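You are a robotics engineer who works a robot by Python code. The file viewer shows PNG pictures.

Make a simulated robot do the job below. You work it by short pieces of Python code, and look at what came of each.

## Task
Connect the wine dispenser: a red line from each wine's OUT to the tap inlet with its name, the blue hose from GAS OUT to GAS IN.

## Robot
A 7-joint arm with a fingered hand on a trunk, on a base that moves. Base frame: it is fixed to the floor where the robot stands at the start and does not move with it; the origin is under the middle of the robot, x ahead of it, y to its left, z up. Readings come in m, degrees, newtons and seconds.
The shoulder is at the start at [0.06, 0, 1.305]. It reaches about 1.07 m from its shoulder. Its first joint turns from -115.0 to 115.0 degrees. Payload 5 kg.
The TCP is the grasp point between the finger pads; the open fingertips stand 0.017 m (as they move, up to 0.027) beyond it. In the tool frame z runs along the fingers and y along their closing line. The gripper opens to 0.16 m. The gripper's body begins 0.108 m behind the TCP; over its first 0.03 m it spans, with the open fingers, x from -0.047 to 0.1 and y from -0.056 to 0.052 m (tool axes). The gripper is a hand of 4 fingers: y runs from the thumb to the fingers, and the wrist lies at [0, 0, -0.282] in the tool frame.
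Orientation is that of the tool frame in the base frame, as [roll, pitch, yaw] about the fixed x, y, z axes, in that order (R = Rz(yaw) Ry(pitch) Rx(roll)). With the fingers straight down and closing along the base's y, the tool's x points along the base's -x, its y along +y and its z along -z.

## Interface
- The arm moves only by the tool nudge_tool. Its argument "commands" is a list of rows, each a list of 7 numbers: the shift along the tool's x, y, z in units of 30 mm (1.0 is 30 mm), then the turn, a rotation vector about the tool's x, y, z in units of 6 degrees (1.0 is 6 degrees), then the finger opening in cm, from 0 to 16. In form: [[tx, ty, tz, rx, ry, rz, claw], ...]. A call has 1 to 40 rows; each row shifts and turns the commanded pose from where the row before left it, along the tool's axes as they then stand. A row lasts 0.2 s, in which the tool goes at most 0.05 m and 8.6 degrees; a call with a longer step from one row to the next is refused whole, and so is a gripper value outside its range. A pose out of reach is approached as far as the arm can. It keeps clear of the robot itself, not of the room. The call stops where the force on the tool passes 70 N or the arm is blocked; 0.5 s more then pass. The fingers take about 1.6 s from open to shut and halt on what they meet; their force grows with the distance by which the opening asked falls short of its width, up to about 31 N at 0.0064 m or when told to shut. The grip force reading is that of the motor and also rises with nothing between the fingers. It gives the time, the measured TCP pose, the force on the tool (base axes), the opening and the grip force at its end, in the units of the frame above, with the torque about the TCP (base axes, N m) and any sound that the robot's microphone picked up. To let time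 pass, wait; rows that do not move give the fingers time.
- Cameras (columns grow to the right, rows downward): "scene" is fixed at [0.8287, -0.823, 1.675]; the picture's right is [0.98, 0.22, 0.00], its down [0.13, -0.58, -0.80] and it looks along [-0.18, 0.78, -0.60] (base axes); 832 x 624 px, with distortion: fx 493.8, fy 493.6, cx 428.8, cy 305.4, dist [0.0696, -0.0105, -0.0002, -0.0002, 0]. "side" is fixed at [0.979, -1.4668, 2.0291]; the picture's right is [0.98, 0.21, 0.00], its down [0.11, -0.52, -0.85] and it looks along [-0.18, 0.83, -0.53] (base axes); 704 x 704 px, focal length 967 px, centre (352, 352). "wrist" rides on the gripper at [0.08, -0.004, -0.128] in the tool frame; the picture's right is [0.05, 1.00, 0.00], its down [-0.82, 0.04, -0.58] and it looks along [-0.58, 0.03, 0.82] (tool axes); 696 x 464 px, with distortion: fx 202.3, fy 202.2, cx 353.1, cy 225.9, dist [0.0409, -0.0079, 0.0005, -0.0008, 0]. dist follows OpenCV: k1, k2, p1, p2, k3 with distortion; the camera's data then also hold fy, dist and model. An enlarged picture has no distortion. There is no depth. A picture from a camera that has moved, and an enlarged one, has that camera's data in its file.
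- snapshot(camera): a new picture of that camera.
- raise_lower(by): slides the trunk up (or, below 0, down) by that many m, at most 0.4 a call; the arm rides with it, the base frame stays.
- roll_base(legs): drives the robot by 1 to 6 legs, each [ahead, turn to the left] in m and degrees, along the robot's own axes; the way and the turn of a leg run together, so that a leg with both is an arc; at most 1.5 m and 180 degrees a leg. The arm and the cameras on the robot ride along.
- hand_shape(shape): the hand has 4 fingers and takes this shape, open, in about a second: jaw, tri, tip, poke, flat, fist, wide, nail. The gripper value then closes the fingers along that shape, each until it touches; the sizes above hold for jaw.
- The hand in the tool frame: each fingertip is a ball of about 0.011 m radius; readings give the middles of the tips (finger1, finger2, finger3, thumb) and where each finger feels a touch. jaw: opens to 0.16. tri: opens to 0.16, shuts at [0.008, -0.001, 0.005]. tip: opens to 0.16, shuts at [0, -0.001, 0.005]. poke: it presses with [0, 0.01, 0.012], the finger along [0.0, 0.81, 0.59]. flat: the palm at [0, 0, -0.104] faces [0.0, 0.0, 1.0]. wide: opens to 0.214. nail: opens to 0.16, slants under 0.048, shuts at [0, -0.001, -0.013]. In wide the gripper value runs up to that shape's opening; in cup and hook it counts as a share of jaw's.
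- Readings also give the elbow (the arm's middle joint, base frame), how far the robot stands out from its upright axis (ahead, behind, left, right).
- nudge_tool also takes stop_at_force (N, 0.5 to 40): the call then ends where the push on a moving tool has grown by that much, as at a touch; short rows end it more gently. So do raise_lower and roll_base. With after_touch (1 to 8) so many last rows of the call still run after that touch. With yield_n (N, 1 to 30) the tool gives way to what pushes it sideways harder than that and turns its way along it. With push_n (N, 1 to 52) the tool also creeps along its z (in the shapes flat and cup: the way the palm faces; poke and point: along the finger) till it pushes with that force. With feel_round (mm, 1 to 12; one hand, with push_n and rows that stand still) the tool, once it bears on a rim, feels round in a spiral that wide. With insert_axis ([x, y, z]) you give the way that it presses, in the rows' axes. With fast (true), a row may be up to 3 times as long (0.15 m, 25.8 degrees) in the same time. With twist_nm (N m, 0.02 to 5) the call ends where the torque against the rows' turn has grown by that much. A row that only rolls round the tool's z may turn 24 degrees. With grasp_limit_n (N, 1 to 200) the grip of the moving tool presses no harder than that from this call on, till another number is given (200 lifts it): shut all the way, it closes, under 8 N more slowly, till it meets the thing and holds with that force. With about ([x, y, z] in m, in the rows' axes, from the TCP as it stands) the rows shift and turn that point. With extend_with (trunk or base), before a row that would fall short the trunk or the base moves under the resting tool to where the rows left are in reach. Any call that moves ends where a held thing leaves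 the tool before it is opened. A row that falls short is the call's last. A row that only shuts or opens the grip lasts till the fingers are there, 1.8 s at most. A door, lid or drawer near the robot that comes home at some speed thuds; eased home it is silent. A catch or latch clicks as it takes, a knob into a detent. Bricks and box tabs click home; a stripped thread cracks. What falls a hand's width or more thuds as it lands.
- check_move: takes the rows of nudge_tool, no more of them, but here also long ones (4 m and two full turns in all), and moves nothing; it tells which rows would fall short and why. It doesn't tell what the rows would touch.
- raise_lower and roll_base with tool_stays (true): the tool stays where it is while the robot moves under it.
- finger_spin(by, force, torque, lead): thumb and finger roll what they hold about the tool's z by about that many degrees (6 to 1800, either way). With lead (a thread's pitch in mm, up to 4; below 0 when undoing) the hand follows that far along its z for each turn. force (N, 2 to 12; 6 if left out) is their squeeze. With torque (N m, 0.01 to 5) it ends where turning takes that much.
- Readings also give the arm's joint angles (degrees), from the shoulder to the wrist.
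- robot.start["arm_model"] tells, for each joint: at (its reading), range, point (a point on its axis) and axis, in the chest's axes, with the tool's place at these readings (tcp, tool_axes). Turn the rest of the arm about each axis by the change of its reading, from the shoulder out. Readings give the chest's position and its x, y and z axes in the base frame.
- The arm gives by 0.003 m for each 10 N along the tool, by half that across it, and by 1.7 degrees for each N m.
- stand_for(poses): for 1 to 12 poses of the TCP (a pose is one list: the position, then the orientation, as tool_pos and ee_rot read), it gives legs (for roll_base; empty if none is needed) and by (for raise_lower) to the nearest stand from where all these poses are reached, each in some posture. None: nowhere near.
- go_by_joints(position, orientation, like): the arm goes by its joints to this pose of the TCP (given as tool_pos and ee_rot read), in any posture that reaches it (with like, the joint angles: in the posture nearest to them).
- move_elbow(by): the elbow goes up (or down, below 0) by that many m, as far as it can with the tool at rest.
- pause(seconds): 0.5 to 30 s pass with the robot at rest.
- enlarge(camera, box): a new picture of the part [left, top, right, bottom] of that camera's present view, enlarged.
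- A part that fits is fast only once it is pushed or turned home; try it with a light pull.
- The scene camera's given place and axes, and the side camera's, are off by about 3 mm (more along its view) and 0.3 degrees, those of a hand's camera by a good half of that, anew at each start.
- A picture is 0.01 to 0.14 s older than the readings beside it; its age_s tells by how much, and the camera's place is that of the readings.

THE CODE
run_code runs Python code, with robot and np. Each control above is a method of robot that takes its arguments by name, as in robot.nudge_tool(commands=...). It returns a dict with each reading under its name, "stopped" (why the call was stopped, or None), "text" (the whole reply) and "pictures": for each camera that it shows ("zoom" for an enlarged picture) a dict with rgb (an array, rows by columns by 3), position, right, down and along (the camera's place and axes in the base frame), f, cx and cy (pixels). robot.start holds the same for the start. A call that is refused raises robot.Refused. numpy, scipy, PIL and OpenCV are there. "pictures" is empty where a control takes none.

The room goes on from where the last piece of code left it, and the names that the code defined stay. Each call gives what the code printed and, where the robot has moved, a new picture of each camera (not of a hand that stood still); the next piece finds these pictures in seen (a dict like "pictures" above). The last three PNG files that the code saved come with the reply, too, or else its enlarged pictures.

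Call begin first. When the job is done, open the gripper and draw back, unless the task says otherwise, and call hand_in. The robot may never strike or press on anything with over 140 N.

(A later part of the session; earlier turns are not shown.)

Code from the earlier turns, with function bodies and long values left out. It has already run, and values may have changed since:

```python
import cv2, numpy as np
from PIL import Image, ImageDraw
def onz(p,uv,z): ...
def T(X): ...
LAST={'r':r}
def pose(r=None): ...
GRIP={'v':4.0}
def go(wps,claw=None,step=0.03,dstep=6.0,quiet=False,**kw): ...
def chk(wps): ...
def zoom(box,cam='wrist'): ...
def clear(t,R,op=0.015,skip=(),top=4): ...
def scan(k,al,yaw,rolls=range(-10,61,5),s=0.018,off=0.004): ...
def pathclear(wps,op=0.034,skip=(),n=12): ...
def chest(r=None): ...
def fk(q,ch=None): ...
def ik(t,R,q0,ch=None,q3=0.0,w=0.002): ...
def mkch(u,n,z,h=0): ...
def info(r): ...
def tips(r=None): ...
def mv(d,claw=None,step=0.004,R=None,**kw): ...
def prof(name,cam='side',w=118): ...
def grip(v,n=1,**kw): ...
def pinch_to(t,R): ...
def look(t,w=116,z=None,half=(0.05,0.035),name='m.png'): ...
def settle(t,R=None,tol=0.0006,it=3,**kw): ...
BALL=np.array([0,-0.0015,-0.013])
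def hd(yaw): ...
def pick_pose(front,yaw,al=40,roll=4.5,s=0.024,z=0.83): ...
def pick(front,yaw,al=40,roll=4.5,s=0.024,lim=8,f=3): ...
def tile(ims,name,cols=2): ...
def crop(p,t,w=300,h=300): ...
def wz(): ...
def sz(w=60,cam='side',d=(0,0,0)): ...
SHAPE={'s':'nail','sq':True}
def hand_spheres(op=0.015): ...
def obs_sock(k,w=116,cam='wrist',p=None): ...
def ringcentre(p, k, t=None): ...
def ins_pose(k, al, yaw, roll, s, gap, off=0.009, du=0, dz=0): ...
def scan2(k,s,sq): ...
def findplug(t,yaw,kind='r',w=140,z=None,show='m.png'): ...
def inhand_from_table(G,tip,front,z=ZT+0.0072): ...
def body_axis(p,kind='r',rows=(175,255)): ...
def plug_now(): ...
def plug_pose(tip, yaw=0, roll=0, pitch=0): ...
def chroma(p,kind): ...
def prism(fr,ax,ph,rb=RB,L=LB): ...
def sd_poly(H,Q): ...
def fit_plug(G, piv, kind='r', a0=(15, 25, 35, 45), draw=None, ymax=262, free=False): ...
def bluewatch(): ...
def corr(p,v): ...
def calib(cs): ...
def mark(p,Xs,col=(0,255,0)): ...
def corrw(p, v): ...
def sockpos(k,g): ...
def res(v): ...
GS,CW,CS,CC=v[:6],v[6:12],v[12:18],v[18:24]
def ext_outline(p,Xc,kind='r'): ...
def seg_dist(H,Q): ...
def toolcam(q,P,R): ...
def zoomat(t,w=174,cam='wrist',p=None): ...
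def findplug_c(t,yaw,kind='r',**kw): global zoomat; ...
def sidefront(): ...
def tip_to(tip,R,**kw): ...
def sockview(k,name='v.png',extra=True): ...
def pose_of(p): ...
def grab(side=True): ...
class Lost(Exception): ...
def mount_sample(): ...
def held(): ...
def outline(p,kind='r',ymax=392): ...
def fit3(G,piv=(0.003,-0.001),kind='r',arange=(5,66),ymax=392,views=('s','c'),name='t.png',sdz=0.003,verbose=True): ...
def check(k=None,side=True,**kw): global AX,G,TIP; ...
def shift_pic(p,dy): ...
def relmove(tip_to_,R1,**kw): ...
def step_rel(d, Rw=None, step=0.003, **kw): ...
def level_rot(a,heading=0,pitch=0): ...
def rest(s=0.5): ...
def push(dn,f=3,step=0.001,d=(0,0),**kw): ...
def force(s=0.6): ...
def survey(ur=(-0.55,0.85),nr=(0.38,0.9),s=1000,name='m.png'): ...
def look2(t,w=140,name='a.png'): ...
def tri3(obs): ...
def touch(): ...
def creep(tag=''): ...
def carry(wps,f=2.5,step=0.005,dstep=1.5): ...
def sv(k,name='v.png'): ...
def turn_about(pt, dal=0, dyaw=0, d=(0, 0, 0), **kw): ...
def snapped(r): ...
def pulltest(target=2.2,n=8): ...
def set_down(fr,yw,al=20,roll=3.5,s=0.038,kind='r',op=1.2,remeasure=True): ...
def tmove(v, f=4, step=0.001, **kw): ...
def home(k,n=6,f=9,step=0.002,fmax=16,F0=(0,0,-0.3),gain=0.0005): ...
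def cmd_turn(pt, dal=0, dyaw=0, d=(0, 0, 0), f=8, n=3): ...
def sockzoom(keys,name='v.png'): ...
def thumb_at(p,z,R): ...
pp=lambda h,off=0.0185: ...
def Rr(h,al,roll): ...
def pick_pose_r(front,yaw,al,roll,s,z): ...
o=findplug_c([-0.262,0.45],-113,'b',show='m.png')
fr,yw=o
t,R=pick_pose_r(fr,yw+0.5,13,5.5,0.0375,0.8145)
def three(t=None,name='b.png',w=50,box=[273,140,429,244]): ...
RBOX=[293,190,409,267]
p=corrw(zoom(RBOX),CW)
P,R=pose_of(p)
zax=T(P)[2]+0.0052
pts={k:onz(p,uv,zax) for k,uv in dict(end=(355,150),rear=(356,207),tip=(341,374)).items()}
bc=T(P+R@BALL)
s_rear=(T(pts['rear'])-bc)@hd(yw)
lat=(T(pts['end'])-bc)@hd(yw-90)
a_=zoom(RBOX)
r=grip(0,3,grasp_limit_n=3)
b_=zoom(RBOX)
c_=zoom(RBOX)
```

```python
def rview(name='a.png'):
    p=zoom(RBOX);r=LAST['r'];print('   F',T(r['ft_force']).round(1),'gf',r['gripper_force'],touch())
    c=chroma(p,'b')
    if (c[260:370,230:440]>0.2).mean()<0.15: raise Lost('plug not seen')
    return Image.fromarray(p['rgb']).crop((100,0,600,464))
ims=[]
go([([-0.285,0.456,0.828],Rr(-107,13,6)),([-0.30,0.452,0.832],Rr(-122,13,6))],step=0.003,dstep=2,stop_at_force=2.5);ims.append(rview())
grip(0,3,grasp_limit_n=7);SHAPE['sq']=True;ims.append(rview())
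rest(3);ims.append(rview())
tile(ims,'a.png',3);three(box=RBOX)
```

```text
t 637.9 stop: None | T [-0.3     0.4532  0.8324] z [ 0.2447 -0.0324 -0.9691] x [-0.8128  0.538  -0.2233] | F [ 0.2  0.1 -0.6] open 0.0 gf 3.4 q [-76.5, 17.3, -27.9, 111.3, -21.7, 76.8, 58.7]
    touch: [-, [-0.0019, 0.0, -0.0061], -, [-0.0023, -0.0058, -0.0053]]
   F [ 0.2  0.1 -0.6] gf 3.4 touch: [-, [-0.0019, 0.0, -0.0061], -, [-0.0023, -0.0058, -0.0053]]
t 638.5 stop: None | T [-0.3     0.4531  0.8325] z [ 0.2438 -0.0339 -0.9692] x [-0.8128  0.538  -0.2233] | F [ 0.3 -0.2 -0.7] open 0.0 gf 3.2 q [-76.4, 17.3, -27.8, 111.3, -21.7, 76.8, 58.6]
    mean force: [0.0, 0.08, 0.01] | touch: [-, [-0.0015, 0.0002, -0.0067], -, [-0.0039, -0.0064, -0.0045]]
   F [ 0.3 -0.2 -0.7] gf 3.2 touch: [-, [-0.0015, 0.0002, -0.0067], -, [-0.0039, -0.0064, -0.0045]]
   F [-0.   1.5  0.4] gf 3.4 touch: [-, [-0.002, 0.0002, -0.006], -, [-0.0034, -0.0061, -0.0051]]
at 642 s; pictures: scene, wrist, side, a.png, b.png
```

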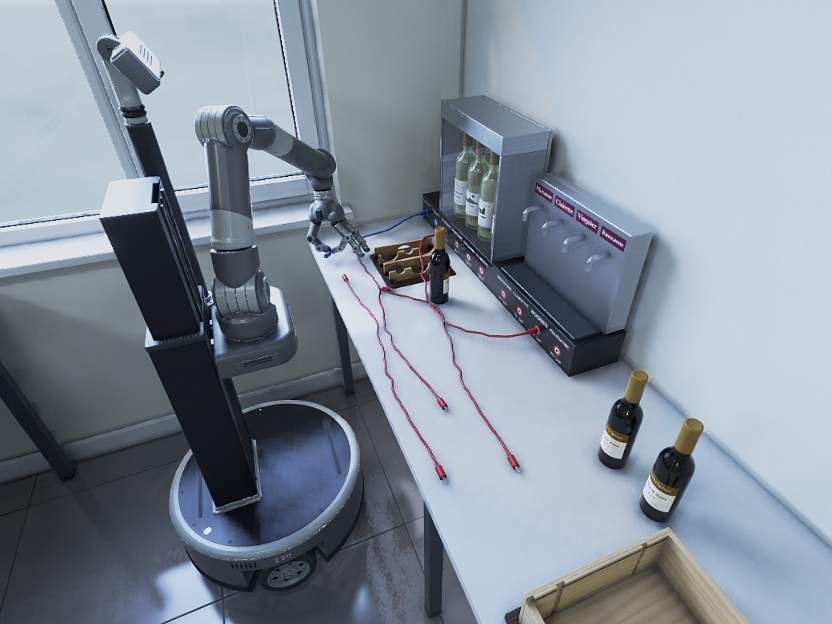

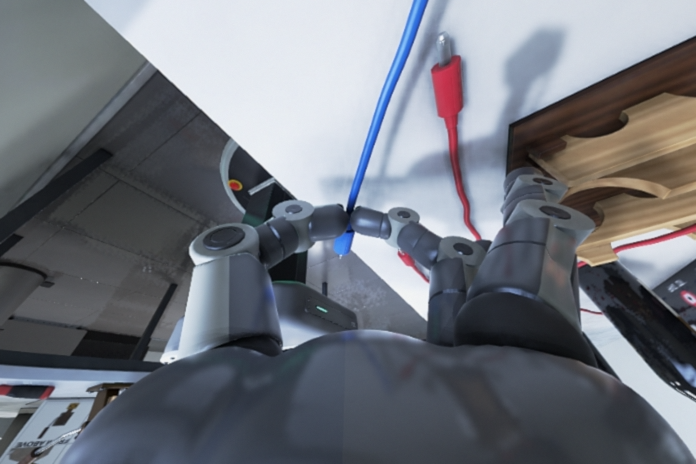

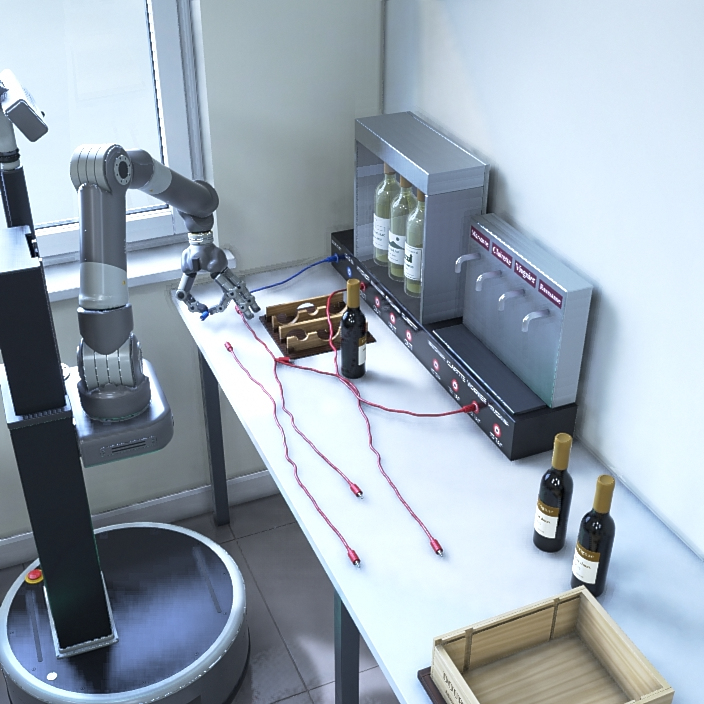

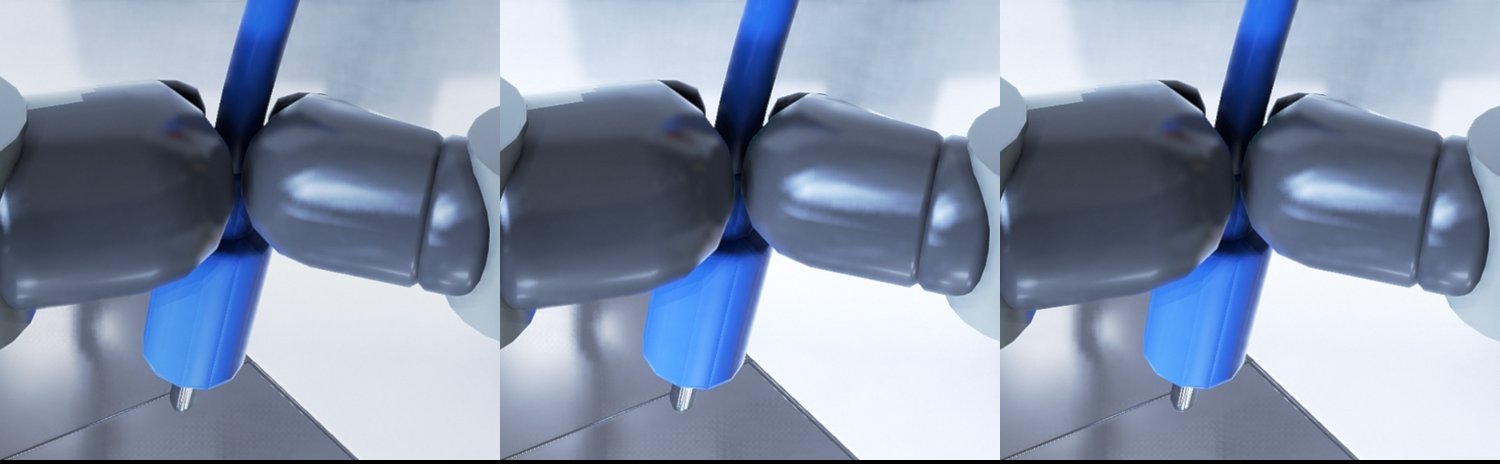

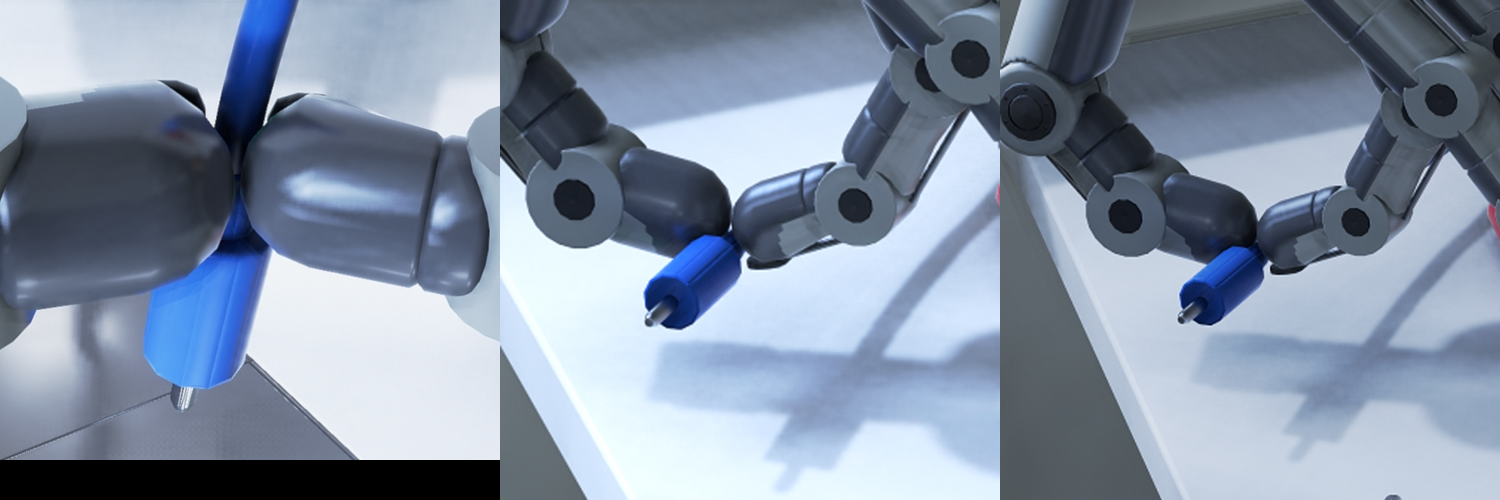

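```python
R=Rr(-113,13,6)
go([([-0.318,0.462,0.825],R),([-0.318,0.462,0.808],R)],step=0.003,dstep=2,stop_at_force=2.5)
r=mv([0,0,-0.008],step=0.001,stop_at_force=1.5);print(tips())
grip(1.4,3);SHAPE['sq']=False
tmove([0,0,0.025],step=0.004)
o=findplug_c([-0.30,0.45],-121,'b',show='m.png',w=116)
three(box=RBOX)
```

```text
t 644.7 stop: None | T [-0.3181  0.4613  0.8067] z [ 0.2454  0.003  -0.9694] x [-0.887   0.4042 -0.2233] | F [ 0.5  0.3 -0.8] open 0.0 gf 3.0 q [-75.4, 20.9, -25.4, 110.1, -20.8, 72.5, 53.3]
    touch: [-, [-0.002, 0.0005, -0.0064], -, [-0.0033, -0.0066, -0.0058]]
t 647.0 stop: stopped in row 9: the force on the tool changed by as much as was asked; the commanded pose now lies on the row's line, as far along as the tool got | T [-0.3188  0.461   0.8017] z [ 0.2445  0.0053 -0.9696] x [-0.8873  0.4044 -0.2215] | F [0.  0.6 1.4] open 0.0 gf 2.9 q [-75.2, 21.3, -25.2, 110.4, -20.3, 71.5, 53.7]
    touch: [-, [-0.0026, -0.0003, -0.0062], -, [0.0005, -0.0075, -0.0057]] | stopped in row 9: the force on the tool changed by as much as was asked; the commanded pose now lies on the row's line, as far along as the tool got
[[-0.3032  0.5744  0.8117]
 [-0.3181  0.468   0.8131]
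 [-0.2502  0.5489  0.8237]
 [-0.3285  0.4463  0.8133]]
t 648.4 stop: None | T [-0.3189  0.4611  0.8014] z [ 0.2445  0.0053 -0.9696] x [-0.8873  0.4044 -0.2215] | F [ 0.7 -0.4  0.4] open 0.0147 gf 0.1 q [-75.2, 21.4, -25.2, 110.4, -20.3, 71.4, 53.6]
    mean force: [0.16, -0.21, 0.58]
at 652 s; pictures: scene, wrist, side, m.png, b.png
```

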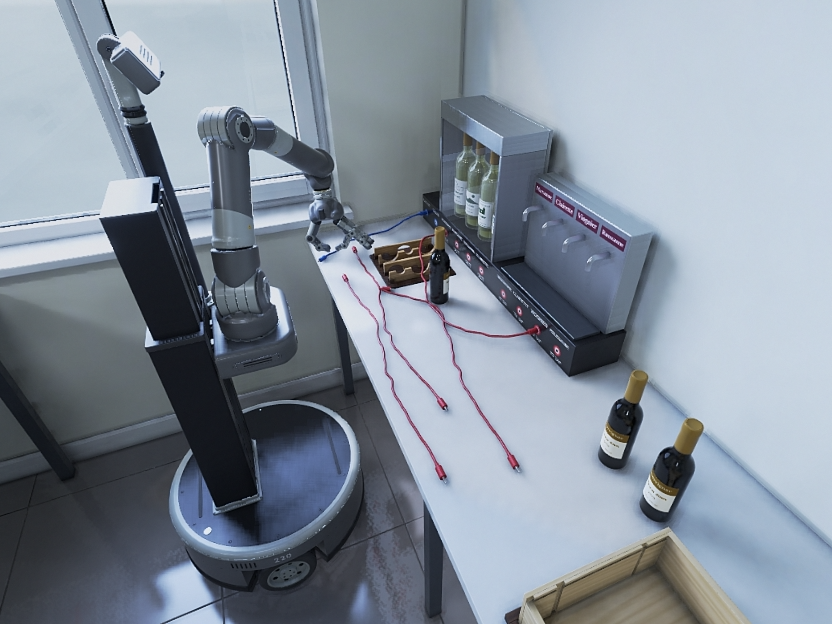

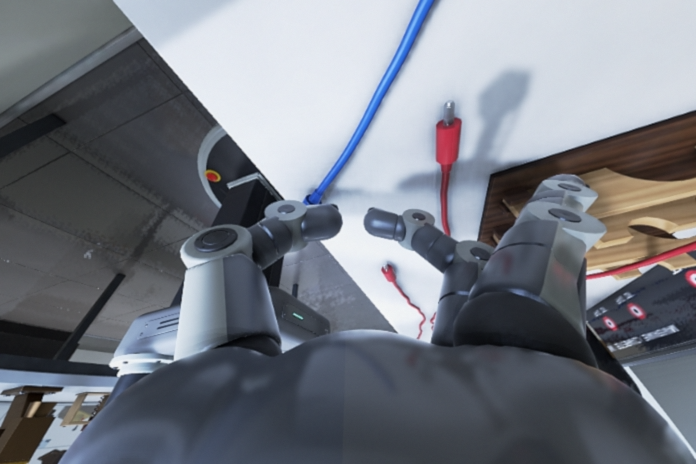

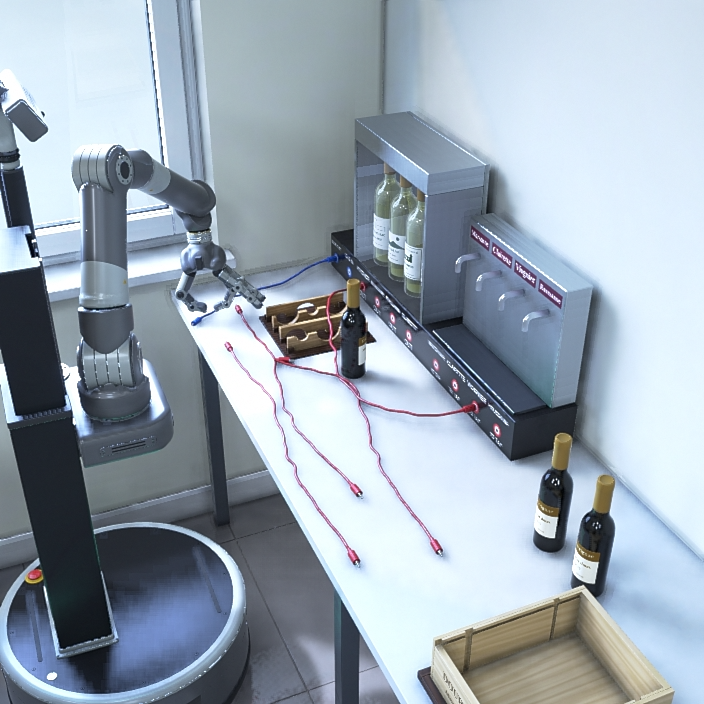

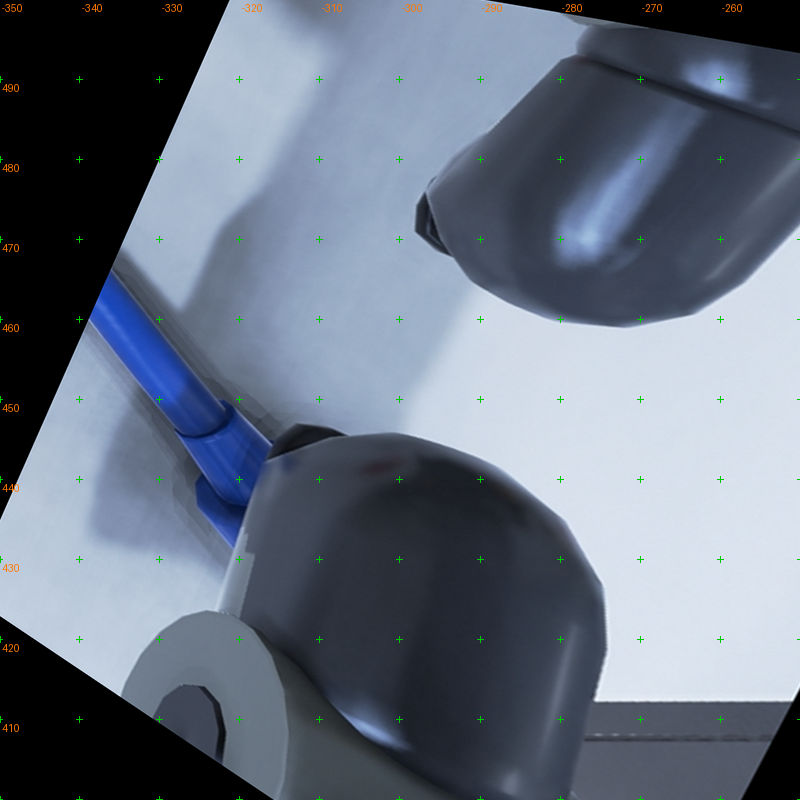

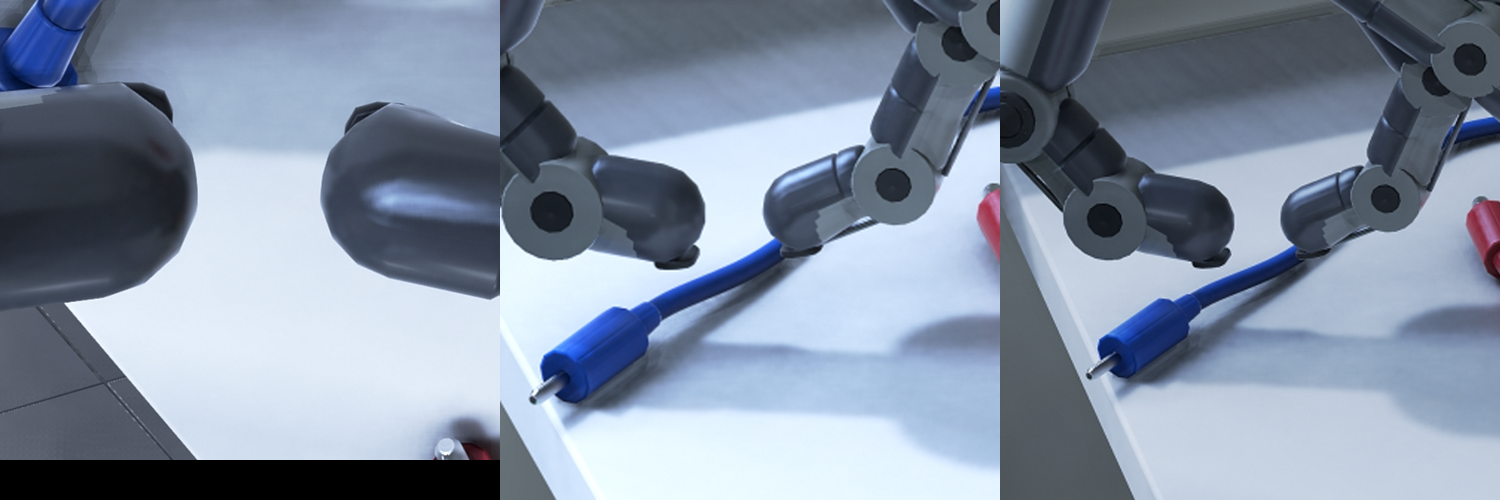

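```python
t,R=pick_pose_r([-0.303,0.418],-143,14,5,0.0375,0.87)
chk([(t,R)]);go([(t,R)],claw=3.2,step=0.012,dstep=4)
o=findplug_c([-0.311,0.428],-143,'b',show='m.png',w=116)
```

```text
every row is in reach
fingertips at the last pose, as now bent (base frame): [[0.307, 0.515, 0.876], [0.196, 0.519, 0.871], [0.288, 0.46, 0.89], [0.16, 0.531, 0.869]]
t 654.2 stop: None | T [-0.3202  0.4483  0.8582] z [ 0.2132 -0.1385 -0.9671] x [-0.5722  0.7847 -0.2385] | F [0.3 0.2 0.4] open 0.0313 gf 0.0 q [-75.4, 18.9, -28.9, 105.0, -18.9, 86.7, 70.8]
plug front [-0.3103  0.411 ] yaw -143.6 len 32.4 width 14.2
at 654 s; pictures: scene, wrist, side, m.png
```

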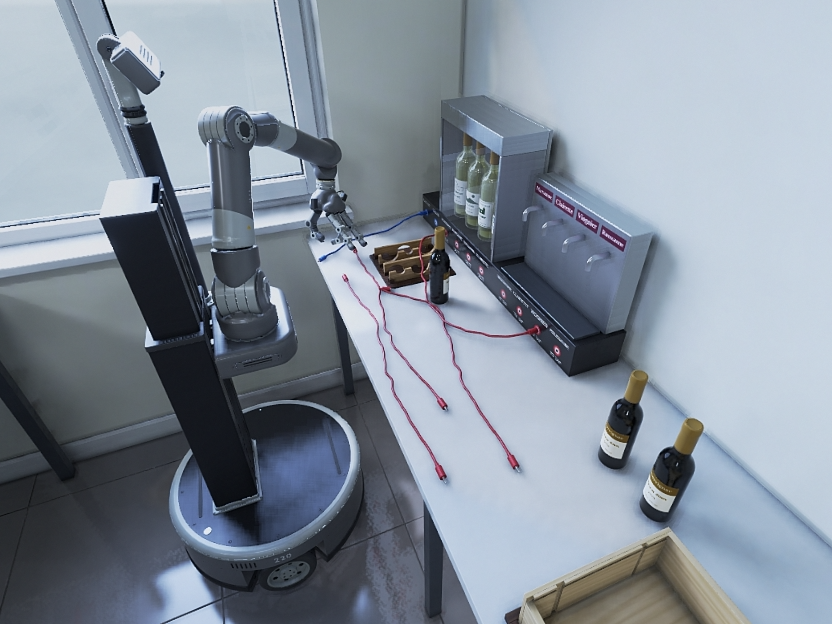

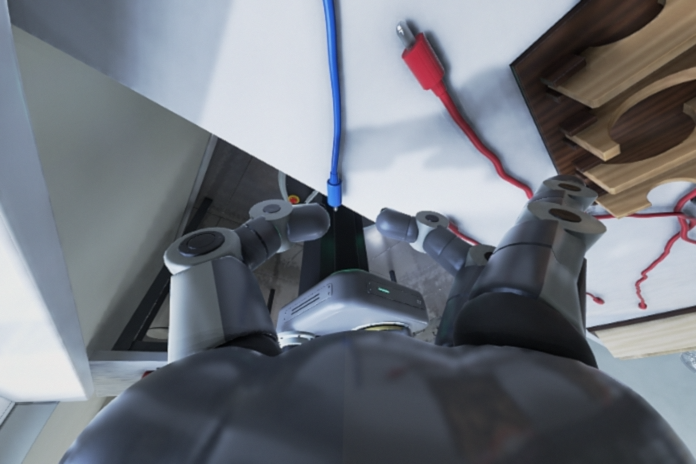

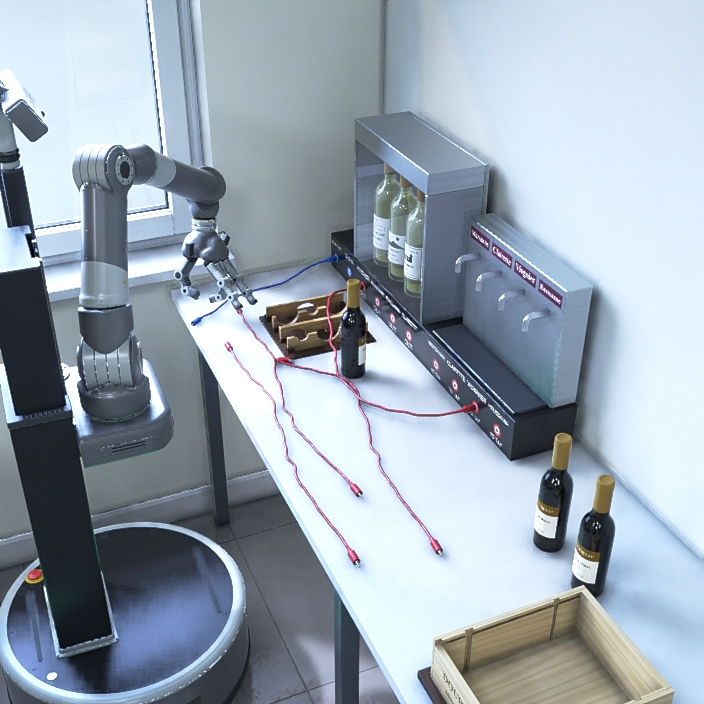

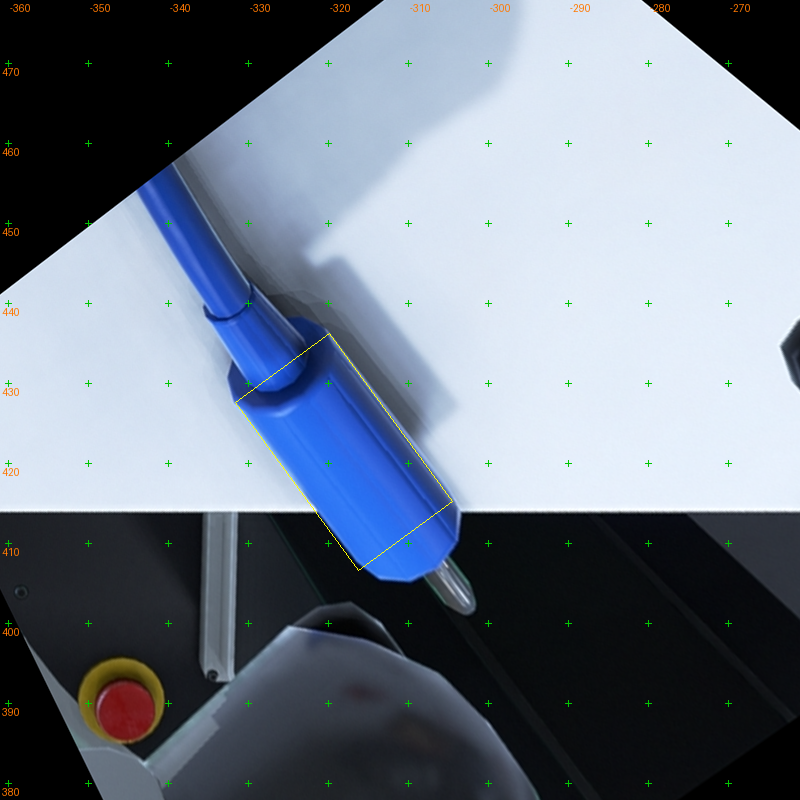

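```python
fr,yw=o
t,R=pick_pose_r(fr,yw-1,16,5,0.0385,0.8145);print(clear(t,R,0.012,skip=('table',)))
go([(t+[0,0,0.02],R)],claw=1.3,step=0.008,dstep=3,quiet=True,stop_at_force=4)
settle(t+[0,0,0.007],R,step=0.003,stop_at_force=3)
r=mv([0,0,-0.012],step=0.001,stop_at_force=2.5);print(tips());force()
p=corrw(zoom(RBOX),CW);P,R=pose_of(p)
# mark where the relief's end and the shoulder should be (tool frame)
Xs=[P+R@np.array(v) for v in ([0.0,-0.0015,-0.0055],[-0.0096,-0.0015,-0.0027],[-0.0475,-0.0015,0.008])]
mark(p,Xs).save('a.png')
```

```text
[(22.4, 'plate', 'f1'), (30.0, 'board1', 'f1'), (46.4, 'board2', 'f1'), (57.4, 'sill', 'cam')]
t 659.0 stop: None | T [-0.329   0.441   0.8085] z [ 0.2291 -0.1807 -0.9565] x [-0.537   0.7961 -0.279 ] | F [-0.2 -0.3  0. ] open 0.0125 gf 0.0 q [-73.8, 24.6, -27.4, 105.7, -13.7, 82.4, 72.3]
t 661.6 stop: stopped in row 10: the force on the tool changed by as much as was asked; the commanded pose now lies on the row's line, as far along as the tool got | T [-0.3279  0.4412  0.8021] z [ 0.2294 -0.1803 -0.9565] x [-0.5384  0.7952 -0.279 ] | F [ 0.2 -0.5  0.2] open 0.0126 gf 0.1 q [-73.5, 25.2, -27.2, 106.0, -13.1, 81.4, 72.3]
    touch: [-, -, -, [0.0072, -0.0196, -0.0018]] | stopped in row 10: the force on the tool changed by as much as was asked; the commanded pose now lies on the row's line, as far along as the tool got
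[[-0.2463  0.5406  0.8193]
 [-0.3164  0.4534  0.8137]
 [-0.2151  0.491   0.8344]
 [-0.3469  0.433   0.8144]]
   at [-0.3279  0.4412  0.8021] mean F [0.1 0.3 0.8] torque [-0.01  0.04  0.02] gf 0.1 ['touch: [-, -, -, [0.0065, -0.0201, -0.0023]]']
at 662 s; pictures: scene, wrist, side, a.png
```

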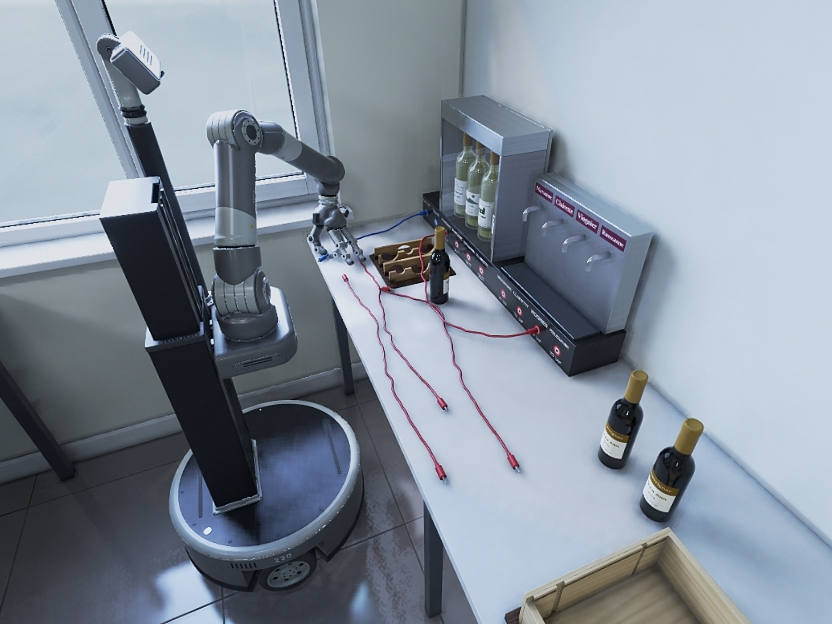

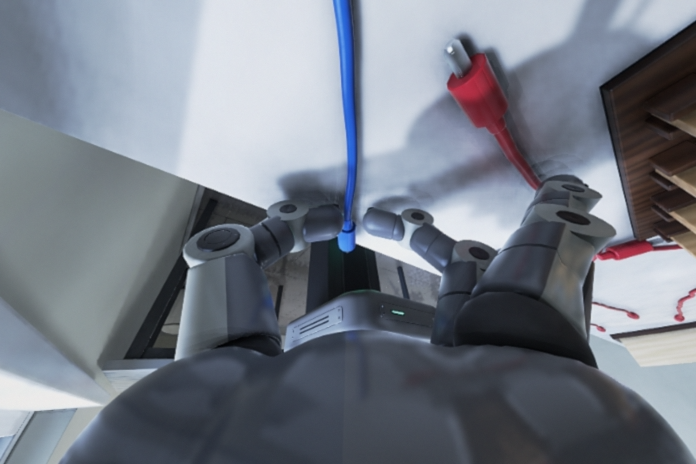

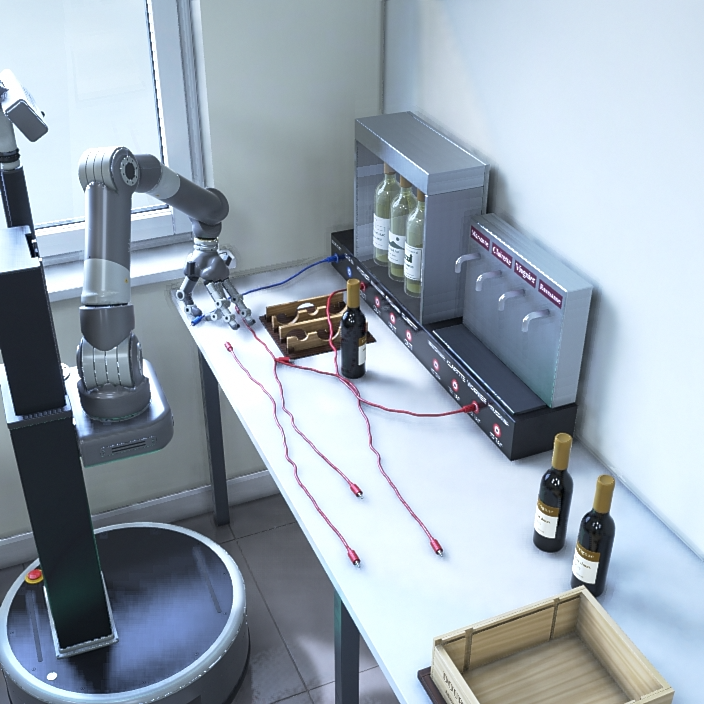

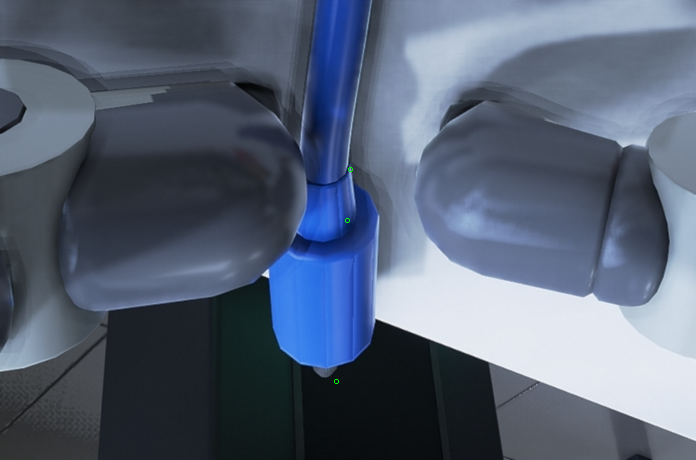

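```python
import inspect
three(box=RBOX,name='a.png')
print(fr,yw,GRIP)
tmove([0,0,0.001],4)
tmove(hd(yw-90)*0.0035,4);force()
print(tips())
three(box=RBOX,name='b.png')
```

```text
[-0.3103  0.411 ] -143.5976002347487 {'v': 1.3}
   at [-0.3322  0.4405  0.8038] mean F [ 0.   0.1 -0. ] torque [-0.03 -0.02 -0.04] gf 0.1 []
[[-0.2506  0.5399  0.821 ]
 [-0.3207  0.4526  0.8154]
 [-0.2194  0.4903  0.8361]
 [-0.3512  0.4323  0.8161]]
at 665 s; pictures: scene, wrist, side, a.png, b.png
```

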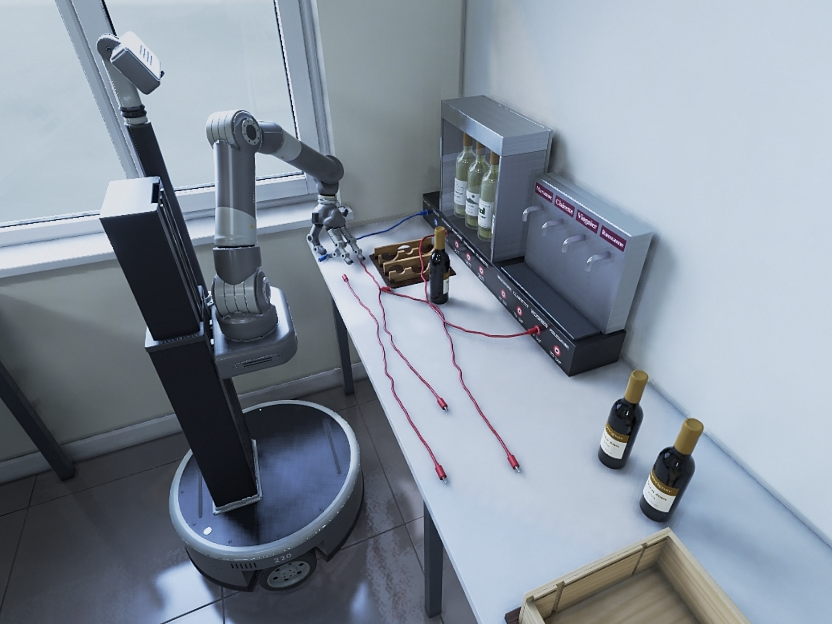

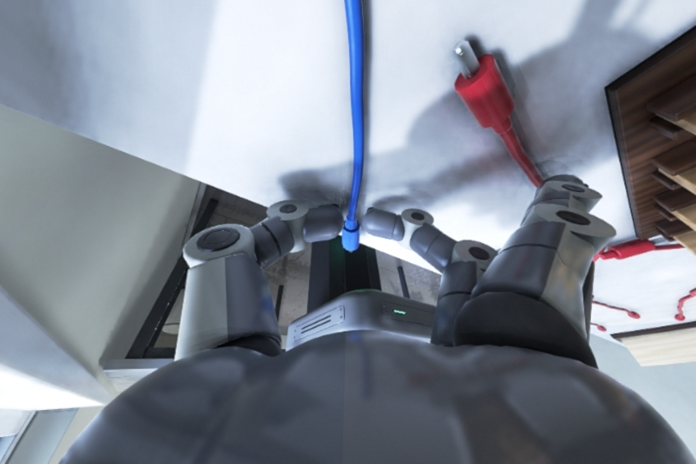

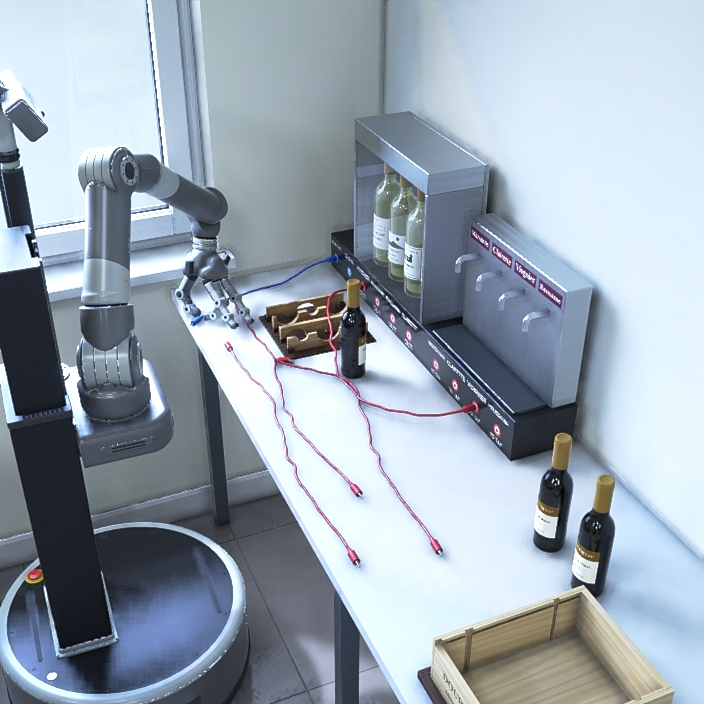

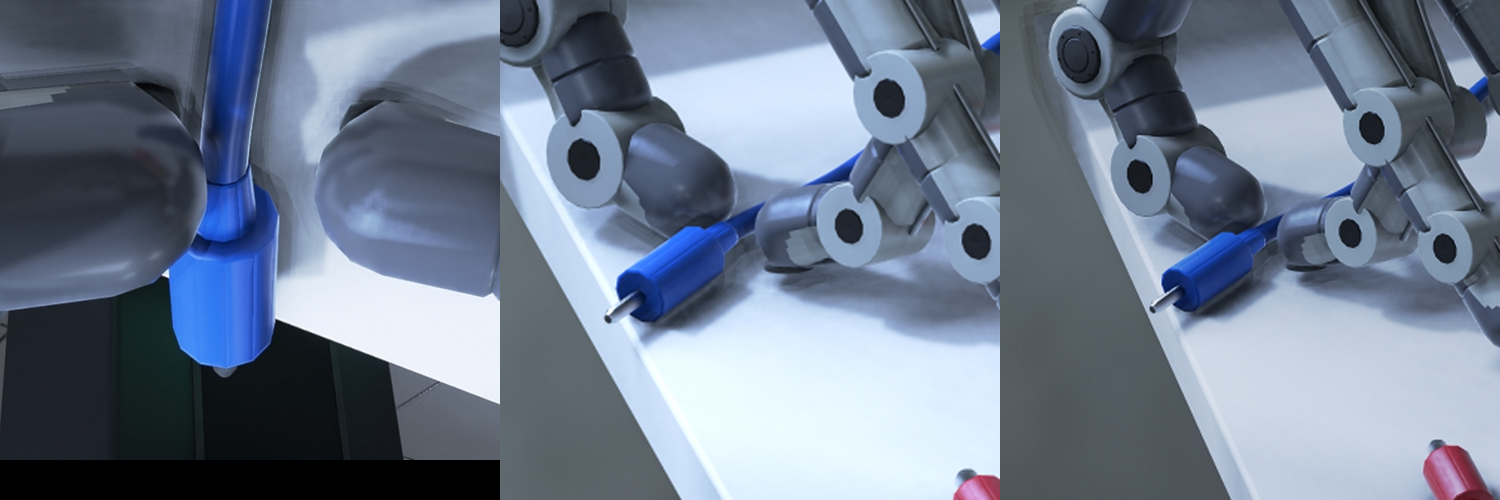

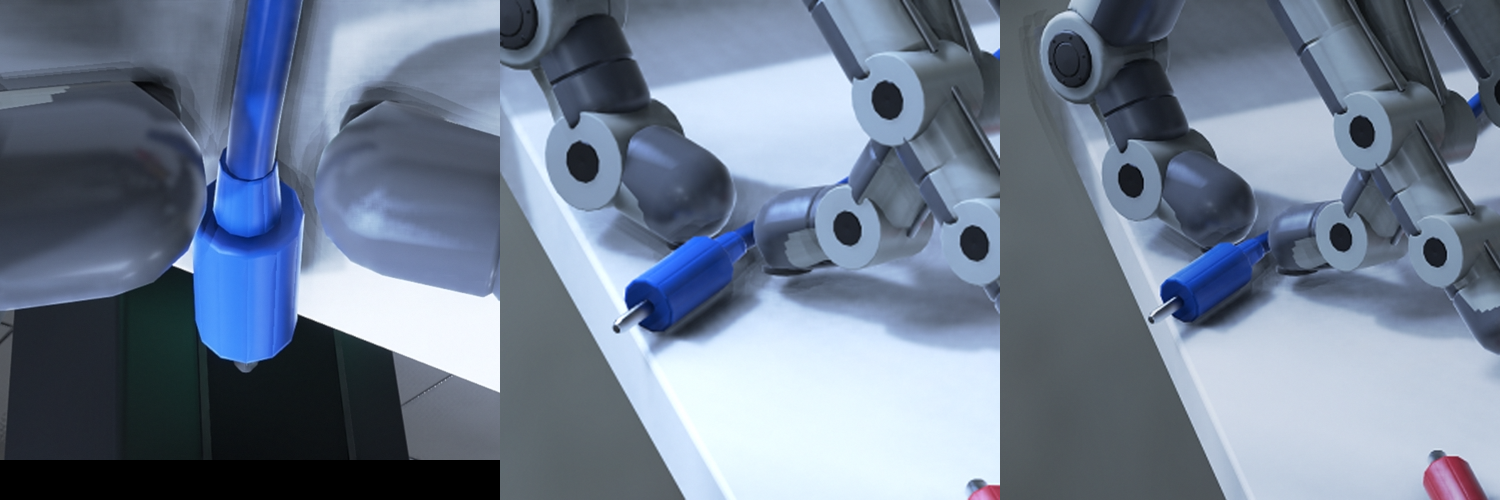

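```python
tmove(hd(yw-90)*0.0007,4)
r=tmove([0,0,-0.004],2.2);force();print(tips())
ims=[rview()]
grip(0,3,grasp_limit_n=3);force();ims.append(rview())
tmove([0,0,0.008],4,step=0.002);force();ims.append(rview())
tile(ims,'a.png',3)
three(box=RBOX,name='b.png')
```

```text
t 666.5 stop: stopped in row 4: the force on the tool changed by as much as was asked; the commanded pose now lies on the row's line, as far along as the tool got | T [-0.3324  0.4398  0.8017] z [ 0.2294 -0.1803 -0.9565] x [-0.5384  0.7952 -0.279 ] | F [-0.9 -0.   0.6] open 0.0126 gf 0.2 q [-73.8, 25.4, -26.9, 105.6, -13.0, 81.5, 72.8]
    touch: [-, -, -, [0.0081, -0.0201, -0.0024]] | stopped in row 4: the force on the tool changed by as much as was asked; the commanded pose now lies on the row's line, as far along as the tool got
   at [-0.3323  0.4399  0.8019] mean F [-0.3  0.1  0.9] torque [-0.    0.01  0.  ] gf 0.0 ['touch: [-, -, -, [0.0087, -0.0209, -0.002]]']
[[-0.2507  0.5393  0.8191]
 [-0.3207  0.4521  0.8135]
 [-0.2194  0.4897  0.8342]
 [-0.3513  0.4317  0.8142]]
   F [ 0.1 -0.4  0.4] gf 0.0 touch: [-, -, -, [0.0087, -0.0209, -0.002]]
t 668.6 stop: None | T [-0.3324  0.4403  0.8025] z [ 0.234  -0.1733 -0.9567] x [-0.5361  0.7979 -0.2756] | F [ 2.1 -0.4  3.3] open 0.0005 gf 2.8 q [-74.2, 25.3, -27.1, 105.6, -13.5, 81.6, 73.3]
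    mean force: [0.34, -0.01, 1.79] | touch: [-, [-0.002, 0.0021, -0.0069], -, [-0.0023, -0.0041, -0.0072]]
   at [-0.3324  0.4405  0.8027] mean F [1.4 1.1 3.4] torque [ 0.35 -0.31 -0.02] gf 2.9 ['touch: [-, [-0.0019, 0.0024, -0.0075], -, [-0.0023, -0.0038, -0.0071]]']
   F [1.1 1.8 4. ] gf 2.9 touch: [-, [-0.0019, 0.0024, -0.0075], -, [-0.0023, -0.0038, -0.0071]]
   at [-0.3325  0.4392  0.8101] mean F [ 0.3 -0.1  0.7] torque [ 0.04 -0.07 -0.02] gf 2.6 ['touch: [-, [-0.0023, 0.0021, -0.0063], -, [-0.0022, -0.0037, -0.0065]]']
   F [0.7 0.6 1.2] gf 2.6 touch: [-, [-0.0023, 0.0021, -0.0063], -, [-0.0022, -0.0037, -0.0065]]
at 671 s; pictures: scene, wrist, side, a.png, b.png
```

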